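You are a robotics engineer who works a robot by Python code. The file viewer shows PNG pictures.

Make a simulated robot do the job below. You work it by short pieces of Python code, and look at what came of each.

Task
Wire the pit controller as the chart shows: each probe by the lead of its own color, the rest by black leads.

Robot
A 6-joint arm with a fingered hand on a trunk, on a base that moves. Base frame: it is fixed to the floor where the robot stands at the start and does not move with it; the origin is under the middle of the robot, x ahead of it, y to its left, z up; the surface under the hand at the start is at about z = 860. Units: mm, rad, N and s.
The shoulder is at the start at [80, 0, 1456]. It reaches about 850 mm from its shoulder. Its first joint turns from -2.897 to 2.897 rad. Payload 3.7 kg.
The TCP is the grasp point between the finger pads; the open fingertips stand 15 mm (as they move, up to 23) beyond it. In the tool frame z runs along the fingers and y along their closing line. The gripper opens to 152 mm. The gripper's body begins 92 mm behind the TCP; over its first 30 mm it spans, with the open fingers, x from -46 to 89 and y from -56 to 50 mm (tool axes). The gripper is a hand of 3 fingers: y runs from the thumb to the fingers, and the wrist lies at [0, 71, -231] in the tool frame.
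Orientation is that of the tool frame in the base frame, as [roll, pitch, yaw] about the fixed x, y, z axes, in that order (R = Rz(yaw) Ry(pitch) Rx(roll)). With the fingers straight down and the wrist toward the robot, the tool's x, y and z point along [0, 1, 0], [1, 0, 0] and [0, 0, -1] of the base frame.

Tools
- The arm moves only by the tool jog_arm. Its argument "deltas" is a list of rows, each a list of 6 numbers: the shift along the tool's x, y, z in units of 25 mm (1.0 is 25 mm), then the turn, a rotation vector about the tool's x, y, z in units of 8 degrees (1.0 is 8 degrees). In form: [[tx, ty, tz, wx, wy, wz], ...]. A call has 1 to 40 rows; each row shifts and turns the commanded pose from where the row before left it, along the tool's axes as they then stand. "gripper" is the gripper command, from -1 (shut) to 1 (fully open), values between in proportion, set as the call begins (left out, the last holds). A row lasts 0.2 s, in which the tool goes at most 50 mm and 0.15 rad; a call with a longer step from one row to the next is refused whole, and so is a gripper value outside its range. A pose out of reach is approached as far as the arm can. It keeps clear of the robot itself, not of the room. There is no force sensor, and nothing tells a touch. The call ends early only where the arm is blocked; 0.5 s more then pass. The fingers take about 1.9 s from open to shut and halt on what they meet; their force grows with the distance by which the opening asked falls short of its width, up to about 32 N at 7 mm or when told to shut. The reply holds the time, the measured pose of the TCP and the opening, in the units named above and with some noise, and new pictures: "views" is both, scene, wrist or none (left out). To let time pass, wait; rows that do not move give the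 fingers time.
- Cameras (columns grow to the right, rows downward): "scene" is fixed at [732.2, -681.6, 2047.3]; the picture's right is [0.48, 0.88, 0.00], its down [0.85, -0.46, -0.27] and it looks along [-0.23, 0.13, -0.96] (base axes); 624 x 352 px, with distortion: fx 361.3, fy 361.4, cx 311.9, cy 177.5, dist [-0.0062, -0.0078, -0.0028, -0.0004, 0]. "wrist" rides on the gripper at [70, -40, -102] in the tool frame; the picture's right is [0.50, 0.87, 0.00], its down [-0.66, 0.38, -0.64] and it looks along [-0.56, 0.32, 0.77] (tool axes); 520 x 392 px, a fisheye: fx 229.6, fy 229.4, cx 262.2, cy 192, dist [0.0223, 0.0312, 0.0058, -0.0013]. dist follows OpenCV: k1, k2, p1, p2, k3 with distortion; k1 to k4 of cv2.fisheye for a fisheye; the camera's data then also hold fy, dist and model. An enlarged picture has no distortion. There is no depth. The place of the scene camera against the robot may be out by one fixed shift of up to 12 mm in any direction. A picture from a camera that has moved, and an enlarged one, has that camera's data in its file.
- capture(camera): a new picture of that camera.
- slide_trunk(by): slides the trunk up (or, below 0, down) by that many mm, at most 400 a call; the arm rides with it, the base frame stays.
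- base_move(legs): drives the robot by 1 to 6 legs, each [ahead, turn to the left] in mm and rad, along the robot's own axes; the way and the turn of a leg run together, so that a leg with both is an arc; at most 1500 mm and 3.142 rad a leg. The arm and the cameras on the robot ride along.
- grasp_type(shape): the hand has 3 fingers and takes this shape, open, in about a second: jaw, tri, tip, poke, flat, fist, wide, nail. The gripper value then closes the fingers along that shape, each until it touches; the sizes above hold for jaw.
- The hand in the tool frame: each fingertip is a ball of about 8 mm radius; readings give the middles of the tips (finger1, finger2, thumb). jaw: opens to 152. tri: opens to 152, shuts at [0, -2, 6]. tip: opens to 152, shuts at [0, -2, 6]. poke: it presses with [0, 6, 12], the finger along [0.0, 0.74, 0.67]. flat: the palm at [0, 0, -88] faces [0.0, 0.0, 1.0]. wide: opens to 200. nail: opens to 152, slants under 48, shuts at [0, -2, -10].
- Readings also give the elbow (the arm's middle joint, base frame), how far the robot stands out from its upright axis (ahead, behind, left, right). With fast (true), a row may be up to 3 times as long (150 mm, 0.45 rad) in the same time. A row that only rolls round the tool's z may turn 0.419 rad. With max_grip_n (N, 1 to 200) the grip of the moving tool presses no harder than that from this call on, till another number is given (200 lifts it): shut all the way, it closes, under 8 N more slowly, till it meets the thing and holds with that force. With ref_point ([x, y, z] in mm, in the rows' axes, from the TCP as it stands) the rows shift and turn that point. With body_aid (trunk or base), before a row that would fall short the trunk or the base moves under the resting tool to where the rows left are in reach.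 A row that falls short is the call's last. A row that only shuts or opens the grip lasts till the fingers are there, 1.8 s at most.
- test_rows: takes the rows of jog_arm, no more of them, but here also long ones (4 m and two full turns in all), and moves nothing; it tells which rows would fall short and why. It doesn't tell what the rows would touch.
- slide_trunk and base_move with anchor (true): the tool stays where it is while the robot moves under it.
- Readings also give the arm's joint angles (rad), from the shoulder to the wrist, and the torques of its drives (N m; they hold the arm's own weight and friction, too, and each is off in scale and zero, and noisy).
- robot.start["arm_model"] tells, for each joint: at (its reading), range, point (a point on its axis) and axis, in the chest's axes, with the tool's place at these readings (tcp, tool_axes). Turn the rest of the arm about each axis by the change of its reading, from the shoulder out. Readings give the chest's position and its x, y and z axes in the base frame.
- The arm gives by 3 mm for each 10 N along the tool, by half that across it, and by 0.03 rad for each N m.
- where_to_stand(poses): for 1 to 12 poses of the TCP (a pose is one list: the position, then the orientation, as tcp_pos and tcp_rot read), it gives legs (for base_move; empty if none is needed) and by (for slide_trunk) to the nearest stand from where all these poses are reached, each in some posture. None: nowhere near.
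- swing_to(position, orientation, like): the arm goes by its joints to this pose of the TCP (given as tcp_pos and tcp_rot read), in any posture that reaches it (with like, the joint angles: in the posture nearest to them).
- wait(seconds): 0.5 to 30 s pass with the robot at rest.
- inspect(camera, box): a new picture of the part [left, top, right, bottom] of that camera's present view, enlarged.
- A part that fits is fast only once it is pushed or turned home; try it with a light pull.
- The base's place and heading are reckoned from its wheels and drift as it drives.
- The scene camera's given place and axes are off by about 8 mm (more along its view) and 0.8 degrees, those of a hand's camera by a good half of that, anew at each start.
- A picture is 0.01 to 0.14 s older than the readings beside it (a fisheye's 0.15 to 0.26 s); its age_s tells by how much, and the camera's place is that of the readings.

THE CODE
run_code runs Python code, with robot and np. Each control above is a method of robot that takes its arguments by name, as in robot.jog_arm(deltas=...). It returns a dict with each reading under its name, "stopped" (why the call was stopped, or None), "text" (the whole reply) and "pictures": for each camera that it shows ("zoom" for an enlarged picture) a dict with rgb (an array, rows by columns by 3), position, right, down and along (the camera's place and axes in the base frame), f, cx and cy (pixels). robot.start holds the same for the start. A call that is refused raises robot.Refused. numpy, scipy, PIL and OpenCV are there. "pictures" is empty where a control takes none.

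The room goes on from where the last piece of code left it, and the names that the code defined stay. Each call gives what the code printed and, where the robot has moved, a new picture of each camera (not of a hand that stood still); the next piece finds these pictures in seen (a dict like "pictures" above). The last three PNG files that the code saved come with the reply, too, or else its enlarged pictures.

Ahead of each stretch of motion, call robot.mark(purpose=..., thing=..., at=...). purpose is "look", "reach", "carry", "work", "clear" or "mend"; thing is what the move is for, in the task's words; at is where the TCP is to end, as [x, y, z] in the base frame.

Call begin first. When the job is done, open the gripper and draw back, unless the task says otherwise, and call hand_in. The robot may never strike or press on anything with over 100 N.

Request:
begin()

```text
The code runs in /workdir/runs/start0.
clock: 0.0
tcp_pos: [531.8, -275.2, 1095.5]
tcp_rot: [3.141, -0.001, 1.569]
opening: 151.9
shape: jaw
fingertips: [[72.8, 41.6, 6.0], [-72.2, 42.7, 6.9], [0.5, -83.8, 5.8]]
joint angles: [0.483, 1.325, 0.0, 0.068, -0.337, -2.011, -0.531]
joint torques: [0.38, 20.08, 1.39, 4.03, -0.08, -0.33, -0.1]
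elbow: [379.0, -158.3, 1404.9]
trunk travel left (down, up): [-816.0, 24.0]
robot x, y, heading: [-0.2, -2.0, -0.002]
stands out: [664.0, 268.0, 304.0, 360.0]
chest position: [0.9, 0.3, 1455.6]
chest axes: [[1.0, 0.0, 0.0], [0.0, 1.0, 0.0001], [0.0, -0.0001, 1.0]]
at 0 s; pictures: scene, wrist
```

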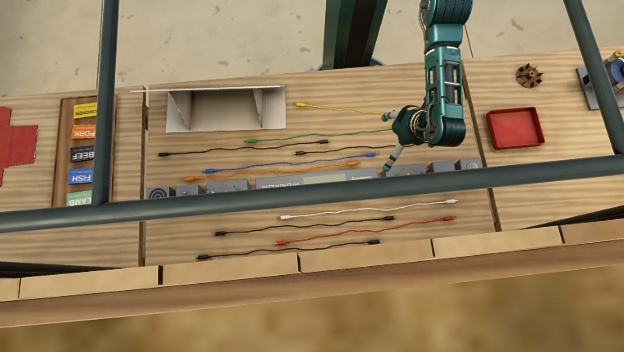

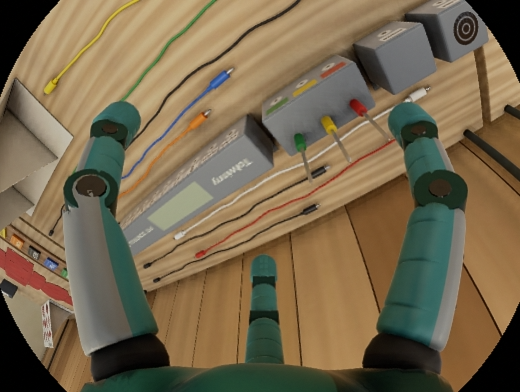

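```python
import pprint
from PIL import Image
s=robot.start
for k,v in s.items():
    if k not in('pictures',): print(k, v)
for k,p in s['pictures'].items():
    print(k,{a:b for a,b in p.items() if a!='rgb'})
r=robot.inspect(camera='scene',box=[130,60,330,200])
r=robot.inspect(camera='scene',box=[300,80,500,220])
r=robot.inspect(camera='scene',box=[0,70,160,220])
print({a:b for a,b in r['pictures']['zoom'].items() if a!='rgb'}, r['pictures']['zoom']['rgb'].shape)
```

```text
stopped None
text clock: 0.0
tcp_pos: [531.8, -275.2, 1095.5]
tcp_rot: [3.141, -0.001, 1.569]
opening: 151.9
shape: jaw
fingertips: [[72.8, 41.6, 6.0], [-72.2, 42.7, 6.9], [0.5, -83.8, 5.8]]
joint angles: [0.483, 1.325, 0.0, 0.068, -0.337, -2.011, -0.531]
joint torques: [0.38, 20.08, 1.39, 4.03, -0.08, -0.33, -0.1]
elbow: [379.0, -158.3, 1404.9]
trunk travel left (down, up): [-816.0, 24.0]
robot x, y, heading: [-0.2, -2.0, -0.002]
stands out: [664.0, 268.0, 304.0, 360.0]
chest position: [0.9, 0.3, 1455.6]
chest axes: [[1.0, 0.0, 0.0], [0.0, 1.0, 0.0001], [0.0, -0.0001, 1.0]]
clock 0.0
tcp_pos [531.8, -275.2, 1095.5]
tcp_rot [3.141, -0.001, 1.569]
opening 151.9
shape jaw
fingertips [[72.8, 41.6, 6.0], [-72.2, 42.7, 6.9], [0.5, -83.8, 5.8]]
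joint angles [0.483, 1.325, 0.0, 0.068, -0.337, -2.011, -0.531]
joint torques [0.38, 20.08, 1.39, 4.03, -0.08, -0.33, -0.1]
elbow [379.0, -158.3, 1404.9]
trunk travel left (down, up) [-816.0, 24.0]
robot x, y, heading [-0.2, -2.0, -0.002]
stands out [664.0, 268.0, 304.0, 360.0]
chest position [0.9, 0.3, 1455.6]
chest axes [[1.0, 0.0, 0.0], [0.0, 1.0, 0.0001], [0.0, -0.0001, 1.0]]
arm_model {'at': [0.48415, 1.32523, 0.0, 0.06877, -0.33685, -2.0101, -0.53075], 'range': [[-2.86234, 2.86234], [-1.15192, 2.16421], [0.0, 0.0], [0.03491, 2.56563], [-2.86234, 2.86234], [-2.00713, 0.95993], [-3.00197, 3.00197]], 'point': [[79.9, 0.2, 98.3], [79.9, 0.2, 0.1], [167.8, -46.1, -24.8], [380.5, -157.9, -48.9], [448.0, -193.4, -98.1], [603.1, -274.9, -129.4], [558.1, -275.0, -183.0]], 'axis': [[0.0, -0.0001, -1.0], [-0.4654, -0.8851, 0.0001], [0.0, 0.0, 0.0], [-0.4654, -0.8851, 0.0001], [0.8713, -0.4582, -0.1758], [-0.3878, -0.8624, 0.3255], [-0.6427, -0.0001, -0.7661]], 'slides': [False, False, False, False, False, False, False], 'tcp': [532.4, -275.0, -360.0], 'tool_axes': [[0.0, 1.0, -0.0002], [1.0, 0.0, 0.0002], [0.0002, -0.0002, -1.0]]}
scene {'position': array([ 732.2, -681.6, 2047.3]), 'right': array([0.4757, 0.8796, 0.    ]), 'down': array([ 0.8479, -0.4585, -0.2663]), 'along': array([-0.2342,  0.1266, -0.9639]), 'f': 361.3, 'cx': 311.9, 'cy': 177.5, 'fy': 361.4, 'dist': array([-0.0062, -0.0078, -0.0028, -0.0004,  0.    ]), 'model': 'radial', 'age_s': 0.09}
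wrist {'position': array([ 491.9, -206.3, 1198.6]), 'right': array([8.66e-01, 5.00e-01, 8.00e-04]), 'down': array([ 0.3821, -0.6629,  0.6439]), 'along': array([ 0.3225, -0.5573, -0.7652]), 'f': 229.6, 'cx': 262.2, 'cy': 192.0, 'fy': 229.4, 'dist': array([ 0.0223,  0.0312,  0.0058, -0.0013]), 'model': 'fisheye', 'age_s': 0.208}
{'position': array([ 732.2, -681.6, 2047.3]), 'right': array([0.4757, 0.8796, 0.    ]), 'down': array([ 0.8479, -0.4585, -0.2663]), 'along': array([-0.2342,  0.1266, -0.9639]), 'f': 836.8, 'cx': 745.6, 'cy': 248.9, 'age_s': 0.09} (350, 624, 3)
at 0 s; pictures: 002_zoom.png, 003_zoom.png, 004_zoom.png
```

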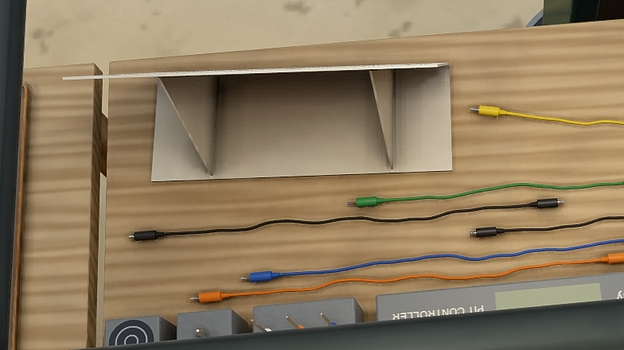

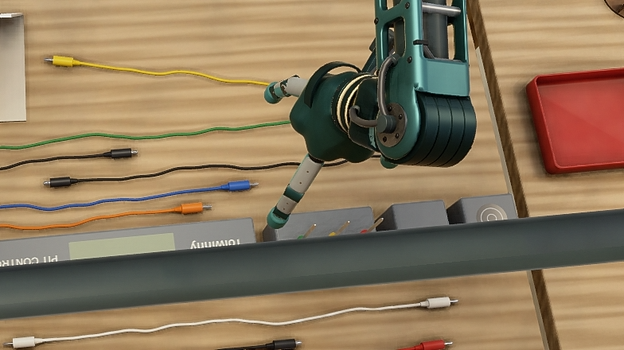

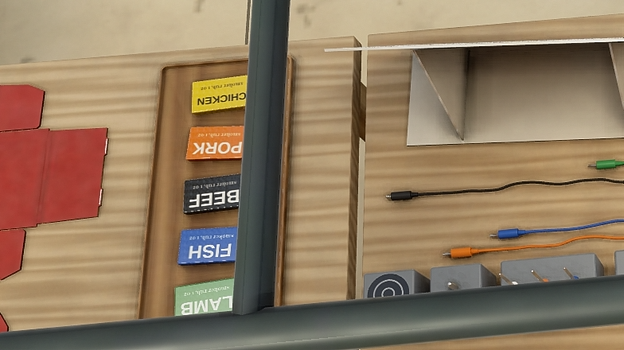

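```python
import cv2
from scipy.spatial.transform import Rotation as Rot
np.set_printoptions(precision=1,suppress=True,linewidth=150)
def ray(p,u,v):
    u=np.atleast_1d(np.array(u,float));v=np.atleast_1d(np.array(v,float))
    K=np.array([[p['f'],0,p['cx']],[0,p.get('fy',p['f']),p['cy']],[0,0,1.]])
    pts=np.stack([u,v],-1).reshape(-1,1,2)
    m=p.get('model')
    if m=='fisheye':
        x=(u-p['cx'])/p['f'];y=(v-p['cy'])/p['fy'];td=np.hypot(x,y);t=td.copy();k=p['dist']
        for i in range(20):
            f=t*(1+k[0]*t**2+k[1]*t**4+k[2]*t**6+k[3]*t**8)-td
            df=1+3*k[0]*t**2+5*k[1]*t**4+7*k[2]*t**6+9*k[3]*t**8
            t-=f/df
        s=np.sin(t)/np.maximum(td,1e-9)
        c=np.stack([x*s,y*s,np.cos(t)],-1)
    else:
        if m=='radial': n=cv2.undistortPoints(pts,K,np.array(p['dist'])).reshape(-1,2)
        else: n=np.stack([(u-p['cx'])/p['f'],(v-p['cy'])/p.get('fy',p['f'])],-1)
        c=np.c_[n,np.ones(len(n))]
    d=c@np.array([p['right'],p['down'],p['along']])
    d/=np.linalg.norm(d,axis=1,keepdims=True)
    return d[0] if len(d)==1 else d
def onz(p,u,v,z):
    d=ray(p,u,v);o=np.array(p['position'])
    return o+d*((z-o[2])/d[...,2])[...,None] if d.ndim>1 else o+d*(z-o[2])/d[2]
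def proj(p,X):
    X=np.atleast_2d(np.array(X,float))
    c=(X-np.array(p['position']))@np.array([p['right'],p['down'],p['along']]).T
    m=p.get('model')
    if m=='fisheye':
        r=np.hypot(c[:,0],c[:,1]);t=np.arctan2(r,c[:,2]);k=p['dist']
        td=t*(1+k[0]*t**2+k[1]*t**4+k[2]*t**6+k[3]*t**8)
        x=c[:,0]/np.maximum(r,1e-9)*td;y=c[:,1]/np.maximum(r,1e-9)*td
    else:
        x=c[:,0]/c[:,2];y=c[:,1]/c[:,2]
        if m=='radial':
            k1,k2,p1,p2,k3=p['dist'];r2=x*x+y*y;g=1+k1*r2+k2*r2**2+k3*r2**3
            x,y=x*g+2*p1*x*y+p2*(r2+2*x*x),y*g+p1*(r2+2*y*y)+2*p2*x*y
    return np.stack([x*p['f']+p['cx'],y*p.get('fy',p['f'])+p['cy']],-1)
def tri(obs):
    A=np.zeros((3,3));b=np.zeros(3)
    for p,u,v in obs:
        d=ray(p,u,v);M=np.eye(3)-np.outer(d,d);A+=M;b+=M@np.array(p['position'])
    X=np.linalg.solve(A,b)
    return X,[np.linalg.norm(np.cross(X-np.array(p['position']),ray(p,u,v))) for p,u,v in obs]
S0=s['pictures']['scene'];W0=s['pictures']['wrist']
for n,(u,v) in dict(tableTL=(148,85),tableTR=(463,60),tableBR=(505,235),tableBL=(143,265),standFL=(167,92),standFR=(285,87),standBR=(286,128),standBL=(165,133),yellowL=(300,104),greenL=(250,141),blk1L=(165,155),blk1R=(323,141),blk2L=(299,153),blueL=(210,171),blueR=(370,155),orL=(193,179),orR=(353,163),whL=(286,217),whR=(453,202),blk3L=(220,233),blk3R=(390,218),redL=(282,242),redR=(449,218),blk4L=(203,257),blk4R=(374,242)).items():
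    print(n,onz(S0,u,v,860))
a=robot.inspect(camera='wrist',box=[230,0,500,200])
a=robot.inspect(camera='wrist',box=[90,90,300,290])
a=robot.inspect(camera='wrist',box=[0,60,150,340])
```

```text
tableTL [-151.1 -887.6  860. ]
tableTR [312.4 189.4 860. ]
tableBR [917.8 -62.3 860. ]
tableBL [  443.  -1140.5   860. ]
standFL [ -91.4 -837.   860. ]
standFR [  95.1 -449.   860. ]
standBR [ 240.3 -519.9  860. ]
standBL [  54.3 -904.5  860. ]
yellowL [ 181.5 -432.6  860. ]
greenL [ 223.9 -653.4  860. ]
blk1L [ 130.5 -935.8  860. ]
blk1R [ 345.5 -428.3  860. ]
blk2L [ 344.8 -523.1  860. ]
blueL [ 257.6 -821.9  860. ]
blueR [ 468.5 -309.9  860. ]
orL [ 256.1 -884.6  860. ]
orR [ 465.6 -376.4  860. ]
whL [ 522.3 -665.6  860. ]
whR [ 744.2 -150.3  860. ]
blk3L [ 466.7 -880.1  860. ]
blk3R [ 689.2 -364.5  860. ]
redL [ 589.  -714.8  860. ]
redR [ 782.7 -192.5  860. ]
blk4L [ 510.9 -960.5  860. ]
blk4R [ 731.5 -451.5  860. ]
at 0 s; pictures: 005_zoom.png, 006_zoom.png, 007_zoom.png
```

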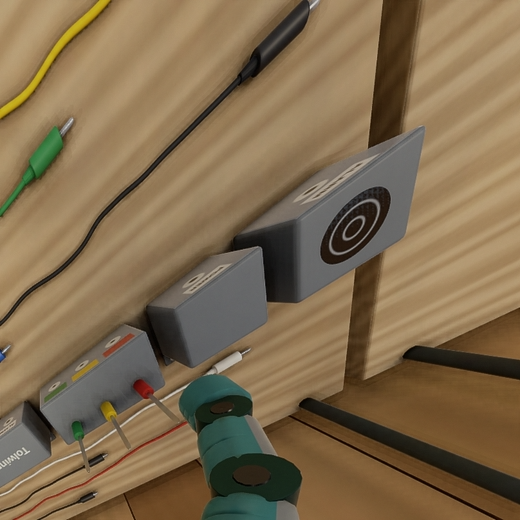

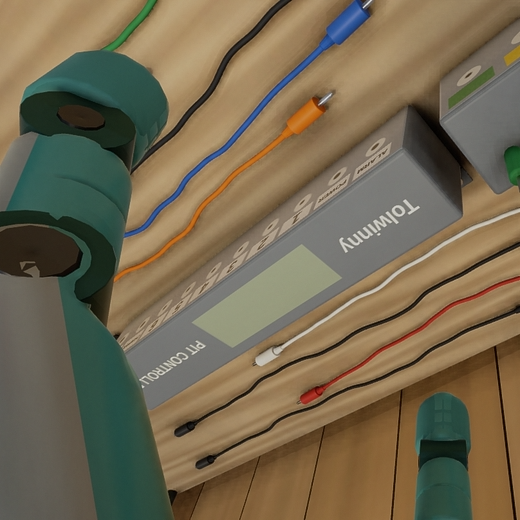

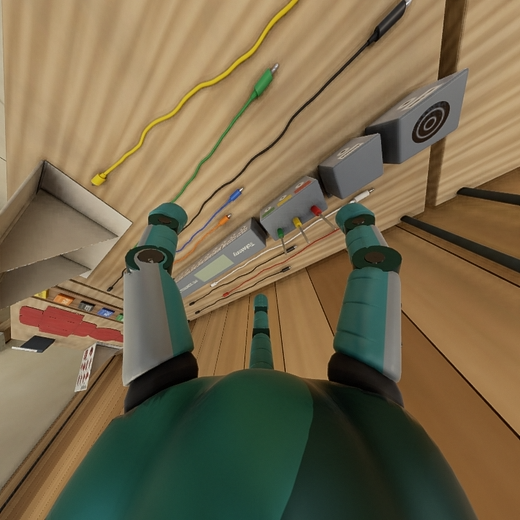

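```python
AM=s['arm_model']
q0=np.array(AM['at']);PT=np.array(AM['point']);AX=np.array(AM['axis']);RG=np.array(AM['range'])
T0=np.eye(4);T0[:3,:3]=np.array(AM['tool_axes']).T;T0[:3,3]=AM['tcp']
JJ=[0,1,3,4,5,6]
def fk(q,full=False):
    T=np.eye(4);pts=[];axs=[]
    for i in JJ:
        a=AX[i]/np.linalg.norm(AX[i])
        pts.append(T[:3,:3]@PT[i]+T[:3,3]);axs.append(T[:3,:3]@a)
        R=Rot.from_rotvec(a*(q[i]-q0[i])).as_matrix()
        M=np.eye(4);M[:3,:3]=R;M[:3,3]=PT[i]-R@PT[i]
        T=T@M
    T=T@T0
    return (T,np.array(pts),np.array(axs)) if full else T
def ik(Tt,qi,it=60,lim=True):
    q=np.array(qi,float).copy()
    for k in range(it):
        T,pts,axs=fk(q,True)
        e=np.r_[(Tt[:3,3]-T[:3,3])/300,Rot.from_matrix(Tt[:3,:3]@T[:3,:3].T).as_rotvec()]
        if np.linalg.norm(e)<1e-4: break
        J=np.r_[np.cross(axs,T[:3,3]-pts).T/300,axs.T]
        dq=J.T@np.linalg.solve(J@J.T+1e-3*np.eye(6),e)
        dq*=min(1,0.4/np.abs(dq).max())
        q[JJ]+=dq
        if lim: q=np.clip(q,RG[:,0],RG[:,1])
    return q,np.linalg.norm(e)*300
for q in ([0,0,0,0,0,0,0],[0,np.pi/2,0,0,0,0,0],[0,np.pi/2,0,np.pi/2,0,0,0]):
    T,p,a=fk(np.array(q,float),True);print(q);print(p);print(np.round(a,2).tolist());print(np.round(T,2).tolist())
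a=robot.inspect(camera='scene',box=[280,0,490,118])
a=robot.inspect(camera='scene',box=[440,130,624,290])
a=robot.inspect(camera='scene',box=[180,180,480,290])
```

```text
[0, 0, 0, 0, 0, 0, 0]
[[  79.9    0.2   98.3]
 [  79.9    0.2    0.1]
 [ 114.9    0.1 -341.3]
 [  79.9    0.1 -425. ]
 [  79.9    0.2 -603. ]
 [  79.9    0.1 -673. ]]
[[0.0, -0.0, -1.0], [0.0, -1.0, 0.0], [0.0, -1.0, 0.0], [0.0, -0.0, -1.0], [0.0, -1.0, 0.0], [0.0, -0.0, -1.0]]
[[-0.0, 0.77, 0.64, 174.02], [1.0, 0.0, -0.0, 0.08], [-0.0, 0.64, -0.77, -825.07], [0.0, 0.0, 0.0, 1.0]]
[0, 1.5707963267948966, 0, 0, 0, 0, 0]
[[ 79.9   0.2  98.3]
 [ 79.9   0.2   0.1]
 [421.3   0.2  35.1]
 [505.    0.2   0.1]
 [683.    0.3   0.1]
 [753.    0.2   0.1]]
[[0.0, -0.0, -1.0], [0.0, -1.0, 0.0], [0.0, -1.0, 0.0], [1.0, 0.0, 0.0], [0.0, -1.0, 0.0], [1.0, 0.0, 0.0]]
[[-0.0, -0.64, 0.77, 905.07], [1.0, 0.0, 0.0, 0.23], [-0.0, 0.77, 0.64, 94.23], [0.0, 0.0, 0.0, 1.0]]
[0, 1.5707963267948966, 0, 1.5707963267948966, 0, 0, 0]
[[ 79.9   0.2  98.3]
 [ 79.9   0.2   0.1]
 [421.3   0.2  35.1]
 [456.3   0.2 118.9]
 [456.3   0.3 296.8]
 [456.2   0.2 366.8]]
[[0.0, -0.0, -1.0], [0.0, -1.0, 0.0], [0.0, -1.0, 0.0], [-0.0, 0.0, 1.0], [0.0, -1.0, 0.0], [-0.0, 0.0, 1.0]]
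[[-0.0, -0.77, -0.64, 362.16], [1.0, -0.0, 0.0, 0.24], [-0.0, -0.64, 0.77, 518.93], [0.0, 0.0, 0.0, 1.0]]
at 0 s; pictures: 008_zoom.png, 009_zoom.png, 010_zoom.png
```

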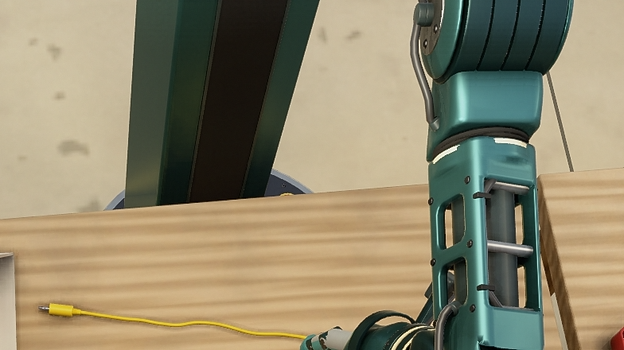

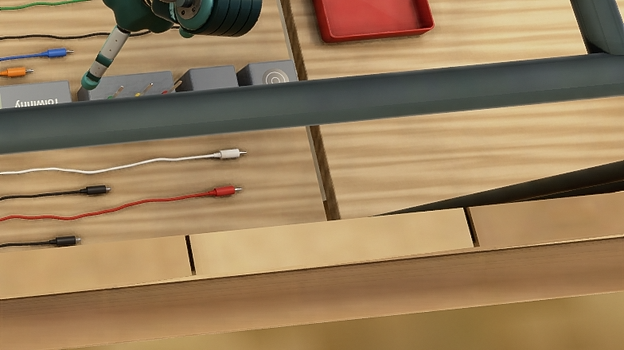

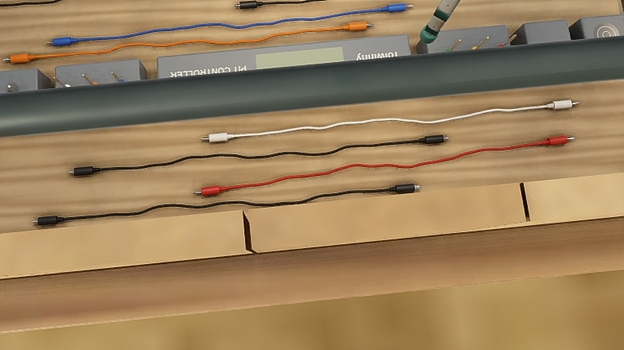

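```python
a=robot.inspect(camera='scene',box=[280,0,490,118]);Z=a['pictures']['zoom']
for n,pp in dict(backleft=[(125,208),(133,0)],frontleft=[(160,205),(175,0)],right=[(265,197),(318,0)]).items():
    for u,v in pp:
        d=ray(Z,u,v);o=Z['position']
        print(n,[ (o+d*(y-o[1])/d[1]).round() for y in(-100,-50,50,100)])
print('disc',[onz(Z,u,v,300) for u,v in[(105,210),(125,190),(272,170),(312,192)]])
TH=np.arctan2(-0.395,0.919)
EN=np.array([np.cos(TH),np.sin(TH),0]);EL=np.array([-np.sin(TH),np.cos(TH),0]);EZ=np.array([0,0,1.])
B=np.array([EN,EL,EZ])
def tb(X): return np.array(X)@B.T
def bt(*X): return np.array(X if len(X)==3 else X[0],float)@B
def pose(r):
    T=np.eye(4);T[:3,:3]=Rot.from_euler('xyz',r['tcp_rot']).as_matrix();T[:3,3]=r['tcp_pos'];return T
def chest(r):
    T=np.eye(4);T[:3,:3]=np.array(r['chest axes']).T;T[:3,3]=r['chest position'];return T
def mk(p,R):
    T=np.eye(4);T[:3,:3]=R;T[:3,3]=p;return T
def Rdown(yaw):  # yaw: direction of tool x in base
    return Rot.from_euler('xyz',[np.pi,0,yaw]).as_matrix()
C=chest(s)
for yaw in (90,110,130,150,170,190):
  for P in ((150,-430,1160),(200,-430,1200),(120,-480,1160)):
    T=mk(bt(*P),Rdown(np.radians(yaw)))
    q,e=ik(np.linalg.inv(C)@T,s['joint angles'],200)
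    print(yaw,P,np.round(q,2).tolist(),round(e,1))
```

```text
backleft [array([-222., -100.,  259.]), array([-304.,  -50.,  105.]), array([-468.,   50., -202.]), array([-550.,  100., -356.])]
backleft [array([-229., -100.,  783.]), array([-311.,  -50.,  675.]), array([-476.,   50.,  457.]), array([-559.,  100.,  349.])]
frontleft [array([-108., -100.,  429.]), array([-180.,  -50.,  290.]), array([-325.,   50.,   12.]), array([-397.,  100., -127.])]
frontleft [array([-123., -100.,  888.]), array([-197.,  -50.,  788.]), array([-344.,   50.,  589.]), array([-417.,  100.,  489.])]
right [array([ 135., -100.,  788.]), array([ 83., -50., 680.]), array([-20.,  50., 463.]), array([-71., 100., 355.])]
right [array([ 133., -100., 1142.]), array([  82.,  -50., 1064.]), array([-21.,  50., 909.]), array([-73., 100., 831.])]
disc [array([-214.1, -147.8,  300. ]), array([-233.2,  -95.2,  300. ]), array([-140. ,  166.2,  300. ]), array([-64.8, 207.4, 300. ])]
90 (150, -430, 1160) [1.03, 0.73, 0.0, 1.99, 1.58, 0.96, 0.68] 607.5
90 (200, -430, 1200) [0.93, 0.87, 0.0, 1.83, 1.51, 0.96, 0.71] 623.4
90 (120, -480, 1160) [1.26, 0.78, 0.0, 1.93, 1.81, 0.96, 0.7] 570.2
110 (150, -430, 1160) [1.11, 0.69, 0.0, 2.22, 1.75, 0.96, 0.37] 565.5
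110 (200, -430, 1200) [-0.06, 2.16, 0.0, 0.03, 0.29, 0.96, 3.0] 1424.7
110 (120, -480, 1160) [1.34, 0.72, 0.0, 2.13, 2.0, 0.96, 0.41] 537.6
130 (150, -430, 1160) [1.14, 0.63, 0.0, 2.46, 1.89, 0.96, 0.07] 565.2
130 (200, -430, 1200) [1.03, 0.79, 0.0, 2.3, 1.78, 0.96, 0.07] 567.2
130 (120, -480, 1160) [1.39, 0.65, 0.0, 2.39, 2.18, 0.96, 0.12] 550.2
150 (150, -430, 1160) [1.24, 0.59, 0.0, 2.57, 2.25, 0.96, -0.14] 570.0
150 (200, -430, 1200) [0.7, 2.16, 0.0, 0.03, 0.2, 0.96, 3.0] 1218.1
150 (120, -480, 1160) [1.53, 0.59, 0.0, 2.57, 2.55, 0.96, -0.07] 571.6
170 (150, -430, 1160) [2.12, 2.16, 0.0, 0.03, -0.08, 0.96, -3.0] 1149.0
170 (200, -430, 1200) [1.92, 2.16, 0.0, 0.03, -0.05, 0.96, -3.0] 1114.4
170 (120, -480, 1160) [2.22, 2.16, 0.0, 0.03, -0.09, 0.96, -3.0] 1147.4
190 (150, -430, 1160) [2.45, 2.16, 0.0, 0.03, -0.17, 0.96, -3.0] 1181.6
190 (200, -430, 1200) [2.25, 2.16, 0.0, 0.03, -0.15, 0.96, -3.0] 1139.0
190 (120, -480, 1160) [2.53, 2.16, 0.0, 0.03, -0.18, 0.96, -3.0] 1182.8
at 0 s; pictures: 011_zoom.png
```

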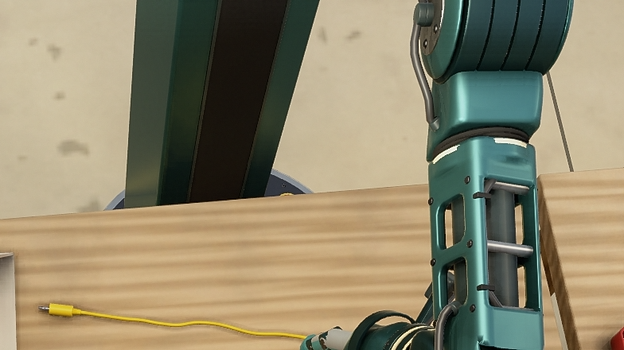

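```python
Tz,Pz,Az=fk(np.zeros(7),True)
SH=Pz[1].copy();WZ=Pz[4].copy();ELB=Pz[2].copy()
Wt=Tz[:3,:3].T@(WZ-Tz[:3,3]);print('wrist in tool',Wt)
v1=ELB-SH;v2=WZ-ELB;L1=np.hypot(v1[0],v1[2]);L2=np.hypot(v2[0],v2[2])
a1=np.arctan2(v1[0],-v1[2]);a2=np.arctan2(v2[0],-v2[2])
def rv(ax,a): return Rot.from_rotvec(np.array(ax,float)*a).as_matrix()
def aik(T,ref=None):
    W=T[:3,3]+T[:3,:3]@Wt-SH
    qa=-np.arctan2(W[1],W[0]);r=np.hypot(W[0],W[1]);D=np.hypot(r,W[2])
    c=(D*D-L1*L1-L2*L2)/(2*L1*L2)
    if abs(c)>1: return None
    sols=[]
    for sg in (1,-1):
        e=sg*np.arccos(c)
        ph=np.arctan2(r,-W[2])-np.arctan2(L2*np.sin(e),L1+L2*np.cos(e))
        qb=ph-a1;qd=e-(a2-a1)
        R3=rv([0,0,-1],qa)@rv([0,-1,0],qb+qd)
        M=R3.T@T[:3,:3]@Tz[:3,:3].T
        x,y,z=Rot.from_matrix(M).as_euler('ZYZ')
        for (x,y,z) in((x,y,z),(x+np.pi,-y,z+np.pi)):
            w=lambda t:(t+np.pi)%(2*np.pi)-np.pi
            q=np.array([qa,qb,0,qd,w(-x),-y,w(-z)])
            m=min(np.min((q-RG[:,0])[JJ]),np.min((RG[:,1]-q)[JJ]))
            sols.append((m,q))
    if ref is not None:
        sols.sort(key=lambda t:np.abs(t[1]-ref).sum()+(0 if t[0]>-0.02 else 3))
    else: sols.sort(key=lambda t:-t[0])
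    return sols[0]
print(aik(np.linalg.inv(C)@pose(s)),s['joint angles'])
CAMp=np.array([70,-40,-102.]);Rs=pose(s)[:3,:3]
CAMp=Rs.T@(W0['position']-np.array(s['tcp_pos']));CAMR=np.array([W0['right'],W0['down'],W0['along']])@Rs
print(CAMp,np.round(CAMR,3).tolist())
def wcam(T):
    p={k:W0[k] for k in('f','fy','cx','cy','dist','model')}
    p['position']=T[:3,3]+T[:3,:3]@CAMp;A=CAMR@T[:3,:3].T
    p['right'],p['down'],p['along']=A;return p
chart=bt(np.array([[245,-805,860],[245,-375,860],[386,-375,1105],[386,-805,1105]])) if False else np.array([[245,-805,860],[245,-375,860],[386,-375,1105],[386,-805,1105]])@B
dev=np.array([[590,-800,890],[590,-465,890],[590,-70,890],[590,250,890]])@B
for yaw in (90,110,130):
  for P in ((150,-430,1160),(200,-400,1150),(150,-520,1130),(100,-450,1100)):
    T=mk(bt(*P),Rdown(np.radians(yaw)))
    r=aik(np.linalg.inv(C)@T)
    print(yaw,P,None if r is None else (round(r[0],2),np.round(r[1],2).tolist()),proj(wcam(T),chart).round().tolist(),proj(wcam(T),dev).round().tolist())
```

```text
wrist in tool [   0.1   70.7 -230.6]
(np.float64(-0.0019514545417743945), array([ 0.5,  1.3,  0. ,  0. , -0.3, -2. , -0.5])) [0.483, 1.325, 0.0, 0.068, -0.337, -2.011, -0.531]
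[  68.9  -40.  -103.1] [[0.502, 0.865, 0.0], [-0.662, 0.384, -0.644], [-0.557, 0.323, 0.765]]
90 (150, -430, 1160) (np.float64(-0.11), [1.66, 0.72, 0.0, 1.67, -0.85, -2.12, -2.22]) [[166.0, 204.0], [318.0, 101.0], [398.0, 250.0], [189.0, 318.0]] [[252.0, 273.0], [350.0, 232.0], [480.0, 163.0], [565.0, 110.0]]
90 (200, -400, 1150) (np.float64(-0.18), [1.54, 0.68, 0.0, 1.71, -0.9, -2.18, -2.16]) [[144.0, 200.0], [290.0, 89.0], [371.0, 249.0], [162.0, 316.0]] [[234.0, 272.0], [334.0, 230.0], [473.0, 156.0], [564.0, 100.0]]
90 (150, -520, 1130) (np.float64(0.18), [1.71, 0.92, 0.0, 1.11, -0.72, -1.83, -1.98]) [[185.0, 196.0], [366.0, 79.0], [468.0, 238.0], [215.0, 327.0]] [[275.0, 273.0], [385.0, 226.0], [515.0, 153.0], [595.0, 101.0]]
90 (100, -450, 1100) (np.float64(0.08), [1.78, 0.64, 0.0, 1.57, -0.74, -1.93, -2.15]) [[180.0, 230.0], [350.0, 129.0], [431.0, 294.0], [208.0, 350.0]] [[266.0, 294.0], [369.0, 255.0], [500.0, 187.0], [585.0, 132.0]]
110 (150, -430, 1160) (np.float64(0.01), [1.68, 0.67, 0.0, 1.78, -0.69, -2.0, -2.47]) [[124.0, 172.0], [305.0, 116.0], [345.0, 274.0], [120.0, 296.0]] [[189.0, 263.0], [296.0, 247.0], [429.0, 215.0], [510.0, 190.0]]
110 (200, -400, 1150) (np.float64(-0.04), [1.54, 0.63, 0.0, 1.82, -0.76, -2.05, -2.39]) [[102.0, 162.0], [284.0, 97.0], [323.0, 268.0], [92.0, 289.0]] [[172.0, 258.0], [281.0, 241.0], [426.0, 207.0], [511.0, 182.0]]
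110 (150, -520, 1130) (np.float64(0.3), [1.73, 0.84, 0.0, 1.28, -0.6, -1.7, -2.29]) [[146.0, 170.0], [357.0, 112.0], [410.0, 277.0], [148.0, 311.0]] [[213.0, 269.0], [330.0, 249.0], [460.0, 215.0], [534.0, 190.0]]
110 (100, -450, 1100) (np.float64(0.21), [1.8, 0.58, 0.0, 1.68, -0.58, -1.79, -2.42]) [[131.0, 202.0], [327.0, 152.0], [365.0, 320.0], [134.0, 333.0]] [[199.0, 287.0], [308.0, 273.0], [441.0, 240.0], [520.0, 213.0]]
130 (150, -430, 1160) (np.float64(0.1), [1.71, 0.63, 0.0, 1.87, -0.47, -1.91, -2.71]) [[89.0, 127.0], [288.0, 127.0], [290.0, 286.0], [52.0, 258.0]] [[130.0, 239.0], [240.0, 248.0], [372.0, 249.0], [447.0, 245.0]]
130 (200, -400, 1150) (np.float64(0.06), [1.57, 0.59, 0.0, 1.92, -0.56, -1.95, -2.63]) [[69.0, 109.0], [275.0, 102.0], [273.0, 276.0], [23.0, 243.0]] [[114.0, 230.0], [228.0, 239.0], [371.0, 242.0], [450.0, 238.0]]
130 (150, -520, 1130) (np.float64(0.4), [1.76, 0.79, 0.0, 1.39, -0.42, -1.6, -2.6]) [[115.0, 131.0], [337.0, 138.0], [349.0, 302.0], [80.0, 281.0]] [[153.0, 250.0], [273.0, 258.0], [400.0, 256.0], [467.0, 250.0]]
130 (100, -450, 1100) (np.float64(0.3), [1.84, 0.54, 0.0, 1.77, -0.38, -1.69, -2.7]) [[88.0, 161.0], [299.0, 167.0], [300.0, 333.0], [59.0, 301.0]] [[134.0, 266.0], [246.0, 276.0], [377.0, 274.0], [450.0, 266.0]]
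at 0 s; pictures: none, as the robot has not moved
```

```python
from scipy.spatial.transform import Slerp
from scipy.interpolate import CubicSpline, PchipInterpolator
def line(Ta,Tb,step=40,astep=0.12,ease=True,n=None):
    d=np.linalg.norm(Tb[:3,3]-Ta[:3,3]);w=Rot.from_matrix(Ta[:3,:3].T@Tb[:3,:3]).as_rotvec()
    if n is None: n=max(1,int(np.ceil(max(d/step,np.linalg.norm(w)/astep))))
    return [mk(Ta[:3,3]+(Tb[:3,3]-Ta[:3,3])*t,Ta[:3,:3]@Rot.from_rotvec(w*t).as_matrix()) for t in np.arange(1,n+1)/n]
def rows_of(Tc,Ts):
    rows=[]
    for T in Ts:
        t=Tc[:3,:3].T@(T[:3,3]-Tc[:3,3]);w=Rot.from_matrix(Tc[:3,:3].T@T[:3,:3]).as_rotvec()
        rows.append([float(x) for x in np.r_[t/25,w/np.radians(8)]]);Tc=T
    return rows
def chk(Ts,C,q):
    out=[];q=np.array(q)
    for T in Ts:
        r=aik(np.linalg.inv(C)@T,q)
        if r is None: out.append((-9,q));continue
        q=r[1];out.append(r)
    return out
def Rlook(yaw,tilt):
    R=Rdown(yaw);ax=np.array([0.5,0.866,0])
    return R@Rot.from_rotvec(-ax*tilt).as_matrix()
Tcur=pose(s)
res=[]
for yaw in (100,110,120,130,140):
 for tilt in (0,10,20,30):
  for P in ((190,-300,1090),(200,-350,1100),(180,-400,1130),(240,-330,1120),(160,-380,1080)):
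    T=mk(bt(*P),Rlook(np.radians(yaw),np.radians(tilt)))
    o=chk(line(Tcur,T),C,s['joint angles'])
    res.append((min(x[0] for x in o),yaw,tilt,P,T,o))
res.sort(key=lambda t:-t[0])
for m,yaw,tilt,P,T,o in res[:14]:
    print(round(m,2),yaw,tilt,P,tb(wcam(T)['position']).round(),proj(wcam(T),chart).round().tolist(),proj(wcam(T),dev).round().tolist())
print([round(x[0],2) for x in res[0][5]])
```

```text
-1.42 100 0 (180, -400, 1130) [ 109. -364. 1233.] [[124.0, 194.0], [293.0, 107.0], [354.0, 280.0], [131.0, 317.0]] [[206.0, 275.0], [311.0, 248.0], [454.0, 195.0], [543.0, 154.0]]
-1.47 110 0 (180, -400, 1130) [ 104. -377. 1233.] [[102.0, 173.0], [287.0, 111.0], [327.0, 288.0], [95.0, 302.0]] [[174.0, 267.0], [284.0, 252.0], [428.0, 218.0], [513.0, 191.0]]
-1.47 100 0 (160, -380, 1080) [  89. -344. 1183.] [[116.0, 216.0], [290.0, 133.0], [349.0, 326.0], [127.0, 343.0]] [[202.0, 293.0], [309.0, 270.0], [457.0, 217.0], [550.0, 173.0]]
-1.49 100 0 (240, -330, 1120) [ 169. -294. 1223.] [[90.0, 189.0], [238.0, 95.0], [285.0, 283.0], [90.0, 310.0]] [[176.0, 273.0], [277.0, 246.0], [434.0, 190.0], [534.0, 146.0]]
-1.49 100 0 (200, -350, 1100) [ 129. -314. 1203.] [[102.0, 203.0], [261.0, 115.0], [315.0, 307.0], [107.0, 327.0]] [[188.0, 284.0], [291.0, 259.0], [444.0, 205.0], [541.0, 161.0]]
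-1.51 110 0 (160, -380, 1080) [  84. -357. 1183.] [[91.0, 196.0], [281.0, 137.0], [318.0, 332.0], [88.0, 329.0]] [[169.0, 285.0], [279.0, 273.0], [428.0, 239.0], [517.0, 209.0]]
-1.51 120 0 (180, -400, 1130) [ 101. -391. 1233.] [[83.0, 149.0], [281.0, 114.0], [299.0, 294.0], [59.0, 283.0]] [[144.0, 255.0], [256.0, 253.0], [400.0, 237.0], [482.0, 222.0]]
-1.54 110 0 (240, -330, 1120) [ 164. -307. 1223.] [[68.0, 164.0], [236.0, 91.0], [261.0, 284.0], [53.0, 291.0]] [[144.0, 261.0], [250.0, 246.0], [410.0, 211.0], [507.0, 183.0]]
-1.54 110 0 (200, -350, 1100) [ 124. -327. 1203.] [[78.0, 180.0], [255.0, 114.0], [287.0, 311.0], [68.0, 310.0]] [[155.0, 273.0], [263.0, 261.0], [418.0, 226.0], [511.0, 197.0]]
-1.55 120 0 (160, -380, 1080) [  81. -371. 1183.] [[69.0, 171.0], [272.0, 139.0], [287.0, 335.0], [48.0, 311.0]] [[136.0, 273.0], [248.0, 274.0], [398.0, 257.0], [483.0, 239.0]]
-1.55 130 0 (180, -400, 1130) [ 100. -405. 1233.] [[67.0, 121.0], [275.0, 117.0], [272.0, 296.0], [23.0, 259.0]] [[114.0, 239.0], [228.0, 250.0], [371.0, 251.0], [450.0, 247.0]]
-1.55 100 10 (180, -400, 1130) [  94. -357. 1218.] [[123.0, 167.0], [294.0, 79.0], [350.0, 258.0], [138.0, 289.0]] [[207.0, 243.0], [311.0, 217.0], [455.0, 172.0], [548.0, 139.0]]
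-1.58 110 10 (180, -400, 1130) [  88. -372. 1218.] [[100.0, 149.0], [289.0, 83.0], [324.0, 264.0], [103.0, 277.0]] [[177.0, 236.0], [283.0, 220.0], [426.0, 193.0], [514.0, 173.0]]
-1.59 120 0 (200, -350, 1100) [ 121. -341. 1203.] [[56.0, 153.0], [250.0, 113.0], [259.0, 312.0], [30.0, 289.0]] [[123.0, 259.0], [234.0, 259.0], [390.0, 243.0], [480.0, 227.0]]
[np.float64(-0.44), np.float64(-0.68), np.float64(-0.85), np.float64(-0.99), np.float64(-1.11), np.float64(-1.21), np.float64(-1.28), np.float64(-1.34), np.float64(-1.39), np.float64(-1.41), np.float64(-1.42), np.float64(-1.42), np.float64(-1.39), np.float64(-1.35)]
at 0 s; pictures: none, as the robot has not moved
```

```python
def aik(T,ref=None):
    W=T[:3,3]+T[:3,:3]@Wt-SH
    qa=-np.arctan2(W[1],W[0]);r=np.hypot(W[0],W[1]);D=np.hypot(r,W[2])
    c=(D*D-L1*L1-L2*L2)/(2*L1*L2)
    if abs(c)>1: return None
    sols=[]
    e=np.arccos(c)
    ph=np.arctan2(r,-W[2])-np.arctan2(L2*np.sin(e),L1+L2*np.cos(e))
    qb=ph-a1;qd=e-(a2-a1)
    R3=rv([0,0,-1],qa)@rv([0,-1,0],qb+qd)
    M=R3.T@T[:3,:3]@Tz[:3,:3].T
    x,y,z=Rot.from_matrix(M).as_euler('ZYZ')
    w=lambda t:(t+np.pi)%(2*np.pi)-np.pi
    for (x,y,z) in((x,y,z),(x+np.pi,-y,z+np.pi)):
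        q=np.array([qa,qb,0,qd,w(-x),-y,w(-z)])
        m=min(np.min((q-RG[:,0])[JJ]),np.min((RG[:,1]-q)[JJ]),e)
        sols.append((float(m),q))
    if ref is not None: sols.sort(key=lambda t:np.abs(t[1]-ref).sum())
    else: sols.sort(key=lambda t:-t[0])
    return sols[0]
res=[]
for yaw in (100,110,120,130,140):
 for tilt in (0,10,20,30):
  for P in ((190,-300,1090),(200,-350,1100),(180,-400,1130),(240,-330,1120),(160,-380,1080)):
    T=mk(bt(*P),Rlook(np.radians(yaw),np.radians(tilt)))
    o=chk(line(Tcur,T),C,s['joint angles'])
    res.append((min(x[0] for x in o),yaw,tilt,P,T,o))
res.sort(key=lambda t:-t[0])
for m,yaw,tilt,P,T,o in res[:8]:
    print(round(m,2),yaw,tilt,P,tb(wcam(T)['position']).round(),proj(wcam(T),chart).round().tolist(),proj(wcam(T),dev).round().tolist())
for x in res[0][5]:print(round(x[0],2),np.round(x[1],2).tolist())
print(robot.test_rows(deltas=rows_of(Tcur,line(Tcur,res[0][4])))['text'])
```

```text
-0.42 140 30 (240, -330, 1120) [ 123. -358. 1169.] [[-46.0, 2.0], [226.0, -13.0], [196.0, 214.0], [-60.0, 186.0]] [[50.0, 135.0], [171.0, 142.0], [328.0, 160.0], [410.0, 174.0]]
-0.42 140 20 (240, -330, 1120) [ 133. -355. 1190.] [[-19.0, 20.0], [229.0, 19.0], [194.0, 233.0], [-60.0, 190.0]] [[54.0, 157.0], [172.0, 170.0], [327.0, 190.0], [410.0, 202.0]]
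-0.43 140 10 (240, -330, 1120) [ 146. -352. 1208.] [[3.0, 39.0], [231.0, 49.0], [192.0, 253.0], [-61.0, 194.0]] [[56.0, 179.0], [172.0, 199.0], [328.0, 221.0], [412.0, 230.0]]
-0.43 140 30 (160, -380, 1080) [  43. -408. 1129.] [[-9.0, 55.0], [252.0, 59.0], [230.0, 255.0], [-10.0, 226.0]] [[75.0, 164.0], [191.0, 173.0], [331.0, 186.0], [406.0, 194.0]]
-0.43 140 30 (200, -350, 1100) [  83. -378. 1149.] [[-30.0, 29.0], [236.0, 23.0], [211.0, 237.0], [-36.0, 207.0]] [[61.0, 150.0], [179.0, 158.0], [328.0, 173.0], [407.0, 184.0]]
-0.43 140 0 (240, -330, 1120) [ 162. -348. 1223.] [[20.0, 60.0], [233.0, 77.0], [189.0, 273.0], [-62.0, 198.0]] [[56.0, 201.0], [171.0, 228.0], [329.0, 251.0], [415.0, 258.0]]
-0.43 140 20 (160, -380, 1080) [  53. -405. 1150.] [[7.0, 72.0], [252.0, 86.0], [229.0, 281.0], [-16.0, 238.0]] [[76.0, 188.0], [191.0, 203.0], [331.0, 217.0], [407.0, 223.0]]
-0.43 140 20 (200, -350, 1100) [  93. -375. 1170.] [[-8.0, 46.0], [237.0, 52.0], [209.0, 260.0], [-40.0, 215.0]] [[64.0, 173.0], [180.0, 187.0], [328.0, 204.0], [407.0, 213.0]]
-0.39 [0.52, 0.91, 0.0, 1.0, -0.56, -2.4, -0.91]
-0.42 [0.57, 0.78, 0.0, 1.3, -0.69, -2.43, -1.15]
-0.41 [0.63, 0.67, 0.0, 1.53, -0.78, -2.42, -1.35]
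-0.37 [0.69, 0.58, 0.0, 1.72, -0.81, -2.38, -1.52]
-0.33 [0.78, 0.51, 0.0, 1.89, -0.8, -2.33, -1.66]
-0.27 [0.88, 0.44, 0.0, 2.02, -0.75, -2.28, -1.78]
-0.21 [0.99, 0.39, 0.0, 2.13, -0.66, -2.22, -1.89]
-0.15 [1.13, 0.34, 0.0, 2.2, -0.54, -2.15, -2.0]
-0.08 [1.29, 0.32, 0.0, 2.25, -0.38, -2.09, -2.09]
-0.02 [1.45, 0.31, 0.0, 2.26, -0.22, -2.03, -2.19]
0.03 [1.61, 0.32, 0.0, 2.23, -0.04, -1.97, -2.29]
0.09 [1.76, 0.34, 0.0, 2.17, 0.12, -1.92, -2.4]
would fall short: row 1, 2, 3, 4, 5, 6, 7, 8, 9, 10, 11, 12 (row 1: joint 3, 5 at its end (1 is at the shoulder); short by 37.0 mm and 0.087 rad; another posture of the arm reaches the last pose; with body_aid the robot looks for a place from which the rows are in reach)
fingertips at the last pose, as now bent (base frame): [[71.0, -321.0, 1094.0], [166.0, -412.0, 1157.0], [46.0, -465.0, 1094.0]]
at 0 s; pictures: scene, wrist
```

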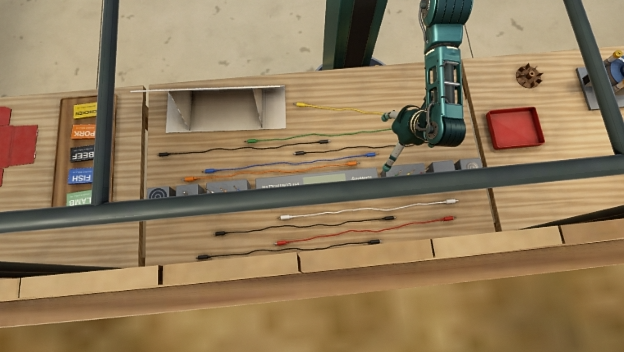

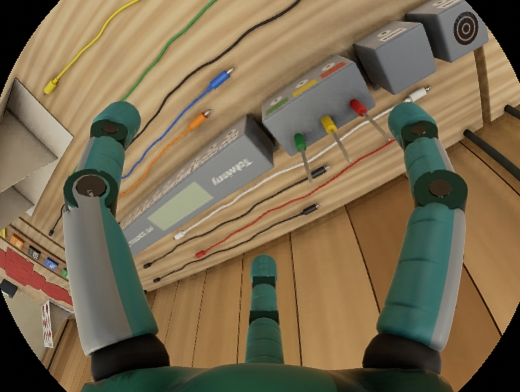

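```python
def handpts(T,op=152):
    r=op/2+8
    P=[[0.866*r,0.5*r,6],[-0.866*r,0.5*r,6],[0,-r,6],[70,-40,-102],[0,0,-100],[0,71,-231]]
    return np.array(P)@T[:3,:3].T+T[:3,3]
cs=np.array([[245+141*t,l,860+245*t] for t in np.linspace(0,1,15) for l in np.linspace(-805,-375,20)])@B
qs=np.array(s['joint angles'])
for yaw in (115,125,135):
 for tilt in (0,12):
  for P in ((190,-330,1100),(160,-400,1130),(130,-380,1100),(140,-430,1100)):
    T=mk(bt(*P),Rlook(np.radians(yaw),np.radians(tilt)))
    m,q=aik(np.linalg.inv(C)@T,qs+np.array([1,-.5,0,2,0,0,-2]))
    cl=[];zs=[]
    for t in np.linspace(0,1,30):
        Tt=C@fk(qs+(q-qs)*t);H=handpts(Tt)
        cl.append(np.linalg.norm(H[:,None]-cs[None],axis=2).min());zs.append(H[:,2].min())
    print(yaw,tilt,P,round(m,2),'clear',round(min(cl)),'zmin',round(min(zs)),np.round(q,2).tolist(),proj(wcam(T),chart).round().astype(int).tolist(),proj(wcam(T),dev).round().astype(int).tolist())
```

```text
115 0 (190, -330, 1100) -0.03 clear 9 zmin 1052 [1.49, 0.37, 0.0, 2.08, -0.74, -2.04, -2.41] [[64, 172], [242, 122], [259, 316], [48, 302]] [[136, 269], [242, 263], [396, 239], [489, 216]]
115 0 (160, -400, 1130) 0.04 clear 10 zmin 1068 [1.64, 0.55, 0.0, 1.9, -0.66, -1.97, -2.49] [[97, 169], [286, 123], [314, 297], [84, 298]] [[162, 265], [271, 257], [412, 233], [495, 212]]
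115 0 (130, -380, 1100) 0.09 clear 5 zmin 1048 [1.7, 0.43, 0.0, 1.98, -0.62, -1.92, -2.5] [[92, 188], [279, 148], [302, 326], [83, 317]] [[159, 279], [266, 273], [407, 249], [492, 227]]
115 0 (140, -430, 1100) 0.18 clear 9 zmin 1051 [1.71, 0.54, 0.0, 1.76, -0.59, -1.83, -2.44] [[104, 181], [307, 138], [338, 319], [95, 318]] [[171, 277], [284, 269], [424, 243], [504, 221]]
115 12 (190, -330, 1100) -0.01 clear 5 zmin 1041 [1.61, 0.31, 0.0, 2.2, -0.5, -2.02, -2.32] [[61, 146], [241, 89], [259, 285], [60, 275]] [[140, 233], [242, 225], [394, 207], [488, 191]]
115 12 (160, -400, 1130) 0.03 clear 8 zmin 1062 [1.75, 0.5, 0.0, 2.0, -0.42, -1.97, -2.39] [[94, 140], [287, 90], [311, 266], [93, 269]] [[165, 228], [271, 218], [410, 200], [494, 187]]
115 12 (130, -380, 1100) 0.09 clear 6 zmin 1040 [1.82, 0.39, 0.0, 2.07, -0.37, -1.91, -2.41] [[90, 160], [279, 116], [300, 292], [94, 287]] [[163, 241], [266, 234], [404, 216], [489, 201]]
115 12 (140, -430, 1100) 0.19 clear 13 zmin 1043 [1.81, 0.5, 0.0, 1.85, -0.36, -1.82, -2.37] [[102, 152], [309, 106], [333, 287], [106, 287]] [[174, 239], [283, 230], [421, 212], [502, 197]]
125 0 (190, -330, 1100) 0.03 clear 9 zmin 1046 [1.51, 0.35, 0.0, 2.13, -0.64, -1.98, -2.53] [[43, 142], [235, 118], [230, 314], [8, 277]] [[104, 252], [213, 259], [367, 253], [457, 242]]
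125 0 (160, -400, 1130) 0.09 clear 12 zmin 1064 [1.66, 0.53, 0.0, 1.94, -0.55, -1.92, -2.61] [[78, 144], [278, 126], [285, 301], [48, 278]] [[131, 252], [242, 256], [383, 249], [463, 239]]
125 0 (130, -380, 1100) 0.14 clear 5 zmin 1043 [1.72, 0.4, 0.0, 2.02, -0.51, -1.86, -2.62] [[70, 163], [267, 150], [271, 328], [44, 298]] [[127, 265], [235, 271], [376, 264], [458, 252]]
125 0 (140, -430, 1100) 0.24 clear 5 zmin 1046 [1.73, 0.52, 0.0, 1.8, -0.49, -1.77, -2.58] [[84, 158], [297, 144], [307, 324], [58, 300]] [[139, 265], [254, 270], [393, 260], [470, 249]]
125 12 (190, -330, 1100) 0.04 clear 11 zmin 1037 [1.64, 0.31, 0.0, 2.21, -0.38, -1.97, -2.44] [[36, 119], [234, 86], [232, 284], [20, 258]] [[108, 220], [214, 222], [365, 218], [454, 213]]
125 12 (160, -400, 1130) 0.07 clear 11 zmin 1059 [1.78, 0.5, 0.0, 2.01, -0.3, -1.93, -2.52] [[72, 117], [279, 93], [284, 269], [57, 254]] [[134, 217], [243, 218], [380, 214], [459, 209]]
125 12 (130, -380, 1100) 0.13 clear 13 zmin 1037 [1.85, 0.39, 0.0, 2.07, -0.25, -1.87, -2.55] [[66, 137], [267, 117], [270, 294], [56, 272]] [[130, 230], [236, 233], [373, 228], [454, 222]]
125 12 (140, -430, 1100) 0.23 clear 5 zmin 1040 [1.84, 0.5, 0.0, 1.85, -0.25, -1.78, -2.51] [[79, 131], [298, 112], [304, 291], [69, 274]] [[143, 229], [254, 231], [389, 226], [466, 219]]
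135 0 (190, -330, 1100) 0.08 clear 10 zmin 1041 [1.53, 0.33, 0.0, 2.16, -0.53, -1.92, -2.65] [[25, 107], [229, 113], [201, 310], [-33, 247]] [[73, 232], [184, 252], [337, 264], [424, 263]]
135 0 (160, -400, 1130) 0.13 clear 11 zmin 1060 [1.68, 0.51, 0.0, 1.98, -0.44, -1.88, -2.73] [[62, 114], [269, 128], [256, 302], [12, 252]] [[101, 234], [214, 252], [353, 261], [430, 260]]
135 0 (130, -380, 1100) 0.19 clear 11 zmin 1039 [1.74, 0.39, 0.0, 2.06, -0.39, -1.82, -2.75] [[50, 134], [255, 150], [239, 327], [5, 273]] [[95, 248], [205, 267], [345, 275], [424, 273]]
135 0 (140, -430, 1100) 0.28 clear 10 zmin 1042 [1.75, 0.5, 0.0, 1.84, -0.38, -1.73, -2.71] [[66, 130], [285, 148], [275, 327], [20, 277]] [[108, 249], [224, 267], [361, 273], [435, 270]]
135 12 (190, -330, 1100) 0.07 clear 12 zmin 1034 [1.68, 0.31, 0.0, 2.21, -0.26, -1.93, -2.56] [[12, 85], [227, 81], [205, 281], [-23, 235]] [[76, 203], [186, 216], [335, 227], [420, 230]]
135 12 (160, -400, 1130) 0.1 clear 10 zmin 1056 [1.81, 0.5, 0.0, 2.0, -0.18, -1.9, -2.64] [[52, 89], [270, 94], [257, 270], [20, 234]] [[104, 203], [215, 215], [351, 224], [425, 227]]
135 12 (130, -380, 1100) 0.16 clear 9 zmin 1035 [1.88, 0.39, 0.0, 2.06, -0.13, -1.85, -2.68] [[42, 110], [255, 117], [241, 293], [16, 254]] [[98, 216], [207, 229], [342, 237], [419, 238]]
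135 12 (140, -430, 1100) 0.26 clear 8 zmin 1038 [1.87, 0.5, 0.0, 1.85, -0.14, -1.75, -2.66] [[58, 105], [286, 116], [275, 293], [31, 257]] [[111, 216], [225, 229], [358, 236], [430, 237]]
at 0 s; pictures: none, as the robot has not moved
```

```python
def spline(Ts,vmax=42,amax=0.125,ramp=2):
    Ps=np.array([T[:3,3] for T in Ts]);R0=Ts[0][:3,:3]
    rvs=[Rot.from_matrix(Ts[i][:3,:3].T@Ts[i+1][:3,:3]).as_rotvec() for i in range(len(Ts)-1)]
    L=[max(np.linalg.norm(Ps[i+1]-Ps[i])/vmax,np.linalg.norm(rvs[i])/amax,1e-3) for i in range(len(Ts)-1)]
    u=np.r_[0,np.cumsum(L)];f=PchipInterpolator(u,Ps@B.T)
    sl=Slerp(u,Rot.from_matrix([T[:3,:3] for T in Ts]))
    uu=np.linspace(0,u[-1],600);PP=f(uu)@B;RR=sl(uu)
    ds=np.maximum(np.linalg.norm(np.diff(PP,axis=0),axis=1)/vmax,(RR[:-1].inv()*RR[1:]).magnitude()/amax)
    sc=np.r_[0,np.cumsum(ds)]
    n=1
    while True:
        w=np.minimum(1,np.minimum(np.arange(1,n+1),np.arange(n,0,-1))/(ramp+1.))
        if w.sum()>=sc[-1]: break
        n+=1
    ui=np.interp(np.cumsum(w)/w.sum()*sc[-1],sc,uu);ui[-1]=u[-1]
    return [mk(f(x)@B,sl(min(x,u[-1])).as_matrix()) for x in ui]
def armpts(q,C,op=152):
    T,p,a=fk(q,True);p=p@C[:3,:3].T+C[:3,3];T=C@T
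    seg=[p[1]+(p[2]-p[1])*t for t in np.linspace(0,1,8)]+[p[2]+(p[4]-p[2])*t for t in np.linspace(0,1,7)]
    return np.array(seg),handpts(T,op)
def clear(q,C,op=152):
    A,H=armpts(q,C,op)
    return round(np.linalg.norm(A[:,None]-cs[None],axis=2).min()),round(np.linalg.norm(H[:,None]-cs[None],axis=2).min())
T1=mk(bt(430,-110,1060),Rlook(np.radians(155),np.radians(10)))
m,q1=aik(np.linalg.inv(C)@T1,qs+np.array([0,-.5,0,2,0,0,-1.5]));print(m,np.round(q1,2).tolist(),proj(wcam(T1),dev).round())
for t in np.linspace(0,1,7):
    q=qs+(q1-qs)*t;print(tb((C@fk(q))[:3,3]).round(),clear(q,C),armpts(q,C)[1][:,2].min().round())
Tm=mk(bt(230,-250,1065),Rlook(np.radians(150),np.radians(12)))
T2=mk(bt(140,-400,1095),Rlook(np.radians(120),np.radians(15)))
path=spline([T1,Tm,T2])
for T,(m,q) in zip(path,chk(path,C,q1)): print(tb(T[:3,3]).round(),round(m,2),np.round(q,2).tolist(),clear(q,C,50))
print(proj(wcam(T2),chart).round(),proj(wcam(T2),dev).round())
```

```text
0.0423938201037517 [0.68, 0.27, 0.0, 2.08, -0.61, -1.96, -2.11] [[-112.   52.]
 [  12.   93.]
 [ 237.  171.]
 [ 370.  221.]]
[ 598.  -41. 1095.] (478, 330) 1089.0
[ 617.  -51. 1071.] (440, 326) 1055.0
[ 615.  -63. 1054.] (405, 316) 1031.0
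[ 594.  -76. 1044.] (379, 297) 1018.0
[ 554.  -89. 1042.] (362, 268) 1017.0
[ 499. -101. 1047.] (356, 230) 1026.0
[ 430. -110. 1060.] (365, 194) 1047.0
[ 418. -115. 1060.] 0.04 [0.71, 0.24, 0.0, 2.12, -0.6, -1.97, -2.13] (362, 225)
[ 395. -126. 1060.] 0.04 [0.76, 0.19, 0.0, 2.19, -0.58, -1.97, -2.17] (355, 219)
[ 361. -145. 1060.] 0.05 [0.87, 0.14, 0.0, 2.28, -0.54, -1.96, -2.24] (344, 198)
[ 328. -165. 1061.] 0.07 [1.0, 0.09, 0.0, 2.34, -0.48, -1.94, -2.32] (336, 179)
[ 296. -188. 1062.] 0.1 [1.14, 0.06, 0.0, 2.38, -0.4, -1.91, -2.4] (329, 164)
[ 267. -213. 1063.] 0.12 [1.3, 0.06, 0.0, 2.39, -0.32, -1.88, -2.49] (325, 152)
[ 239. -240. 1064.] 0.15 [1.45, 0.08, 0.0, 2.37, -0.23, -1.86, -2.57] (324, 147)
[ 214. -268. 1067.] 0.15 [1.57, 0.12, 0.0, 2.33, -0.2, -1.85, -2.59] (325, 149)
[ 192. -299. 1072.] 0.15 [1.67, 0.17, 0.0, 2.27, -0.2, -1.85, -2.57] (328, 149)
[ 172. -331. 1078.] 0.15 [1.75, 0.25, 0.0, 2.2, -0.21, -1.85, -2.53] (333, 152)
[ 155. -365. 1087.] 0.16 [1.8, 0.33, 0.0, 2.1, -0.23, -1.85, -2.49] (335, 164)
[ 145. -388. 1092.] 0.17 [1.83, 0.38, 0.0, 2.03, -0.25, -1.84, -2.45] (336, 176)
[ 140. -400. 1095.] 0.17 [1.85, 0.41, 0.0, 1.99, -0.26, -1.84, -2.43] (336, 181)
[[ 79. 139.]
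 [286. 104.]
 [298. 286.]
 [ 79. 275.]] [[150. 227.]
 [258. 224.]
 [396. 213.]
 [478. 204.]]
at 0 s; pictures: none, as the robot has not moved
```

```python
for nm,o in dict(ytip=[(S0,415,168.4),(W0,350,163)],rtip=[(S0,428,167.5),(W0,388,137)],yplugL=[(S0,300,104.4),(W0,50,87)],blue=[(S0,370.5,154.6),(W0,221,80)],orange=[(S0,351.5,163.3),(W0,198,120)],white=[(S0,450.5,201.2),(W0,417,94)]).items():
    X,e=tri(o);print(nm,tb(X),np.round(e,1))
```

```text
ytip [ 663.5   -1.3 1031.2] [6.2 6.2]
rtip [ 662.1   39.7 1027.7] [7. 7.]
yplugL [ 336.8 -325.9  856. ] [0.3 0.3]
blue [552.4 -92.5 849.8] [5.3 5.3]
orange [ 578.2 -163.9  852.6] [4.1 4.1]
white [739.7 153.5 866.9] [7.8 7.8]
at 0 s; pictures: none, as the robot has not moved
```

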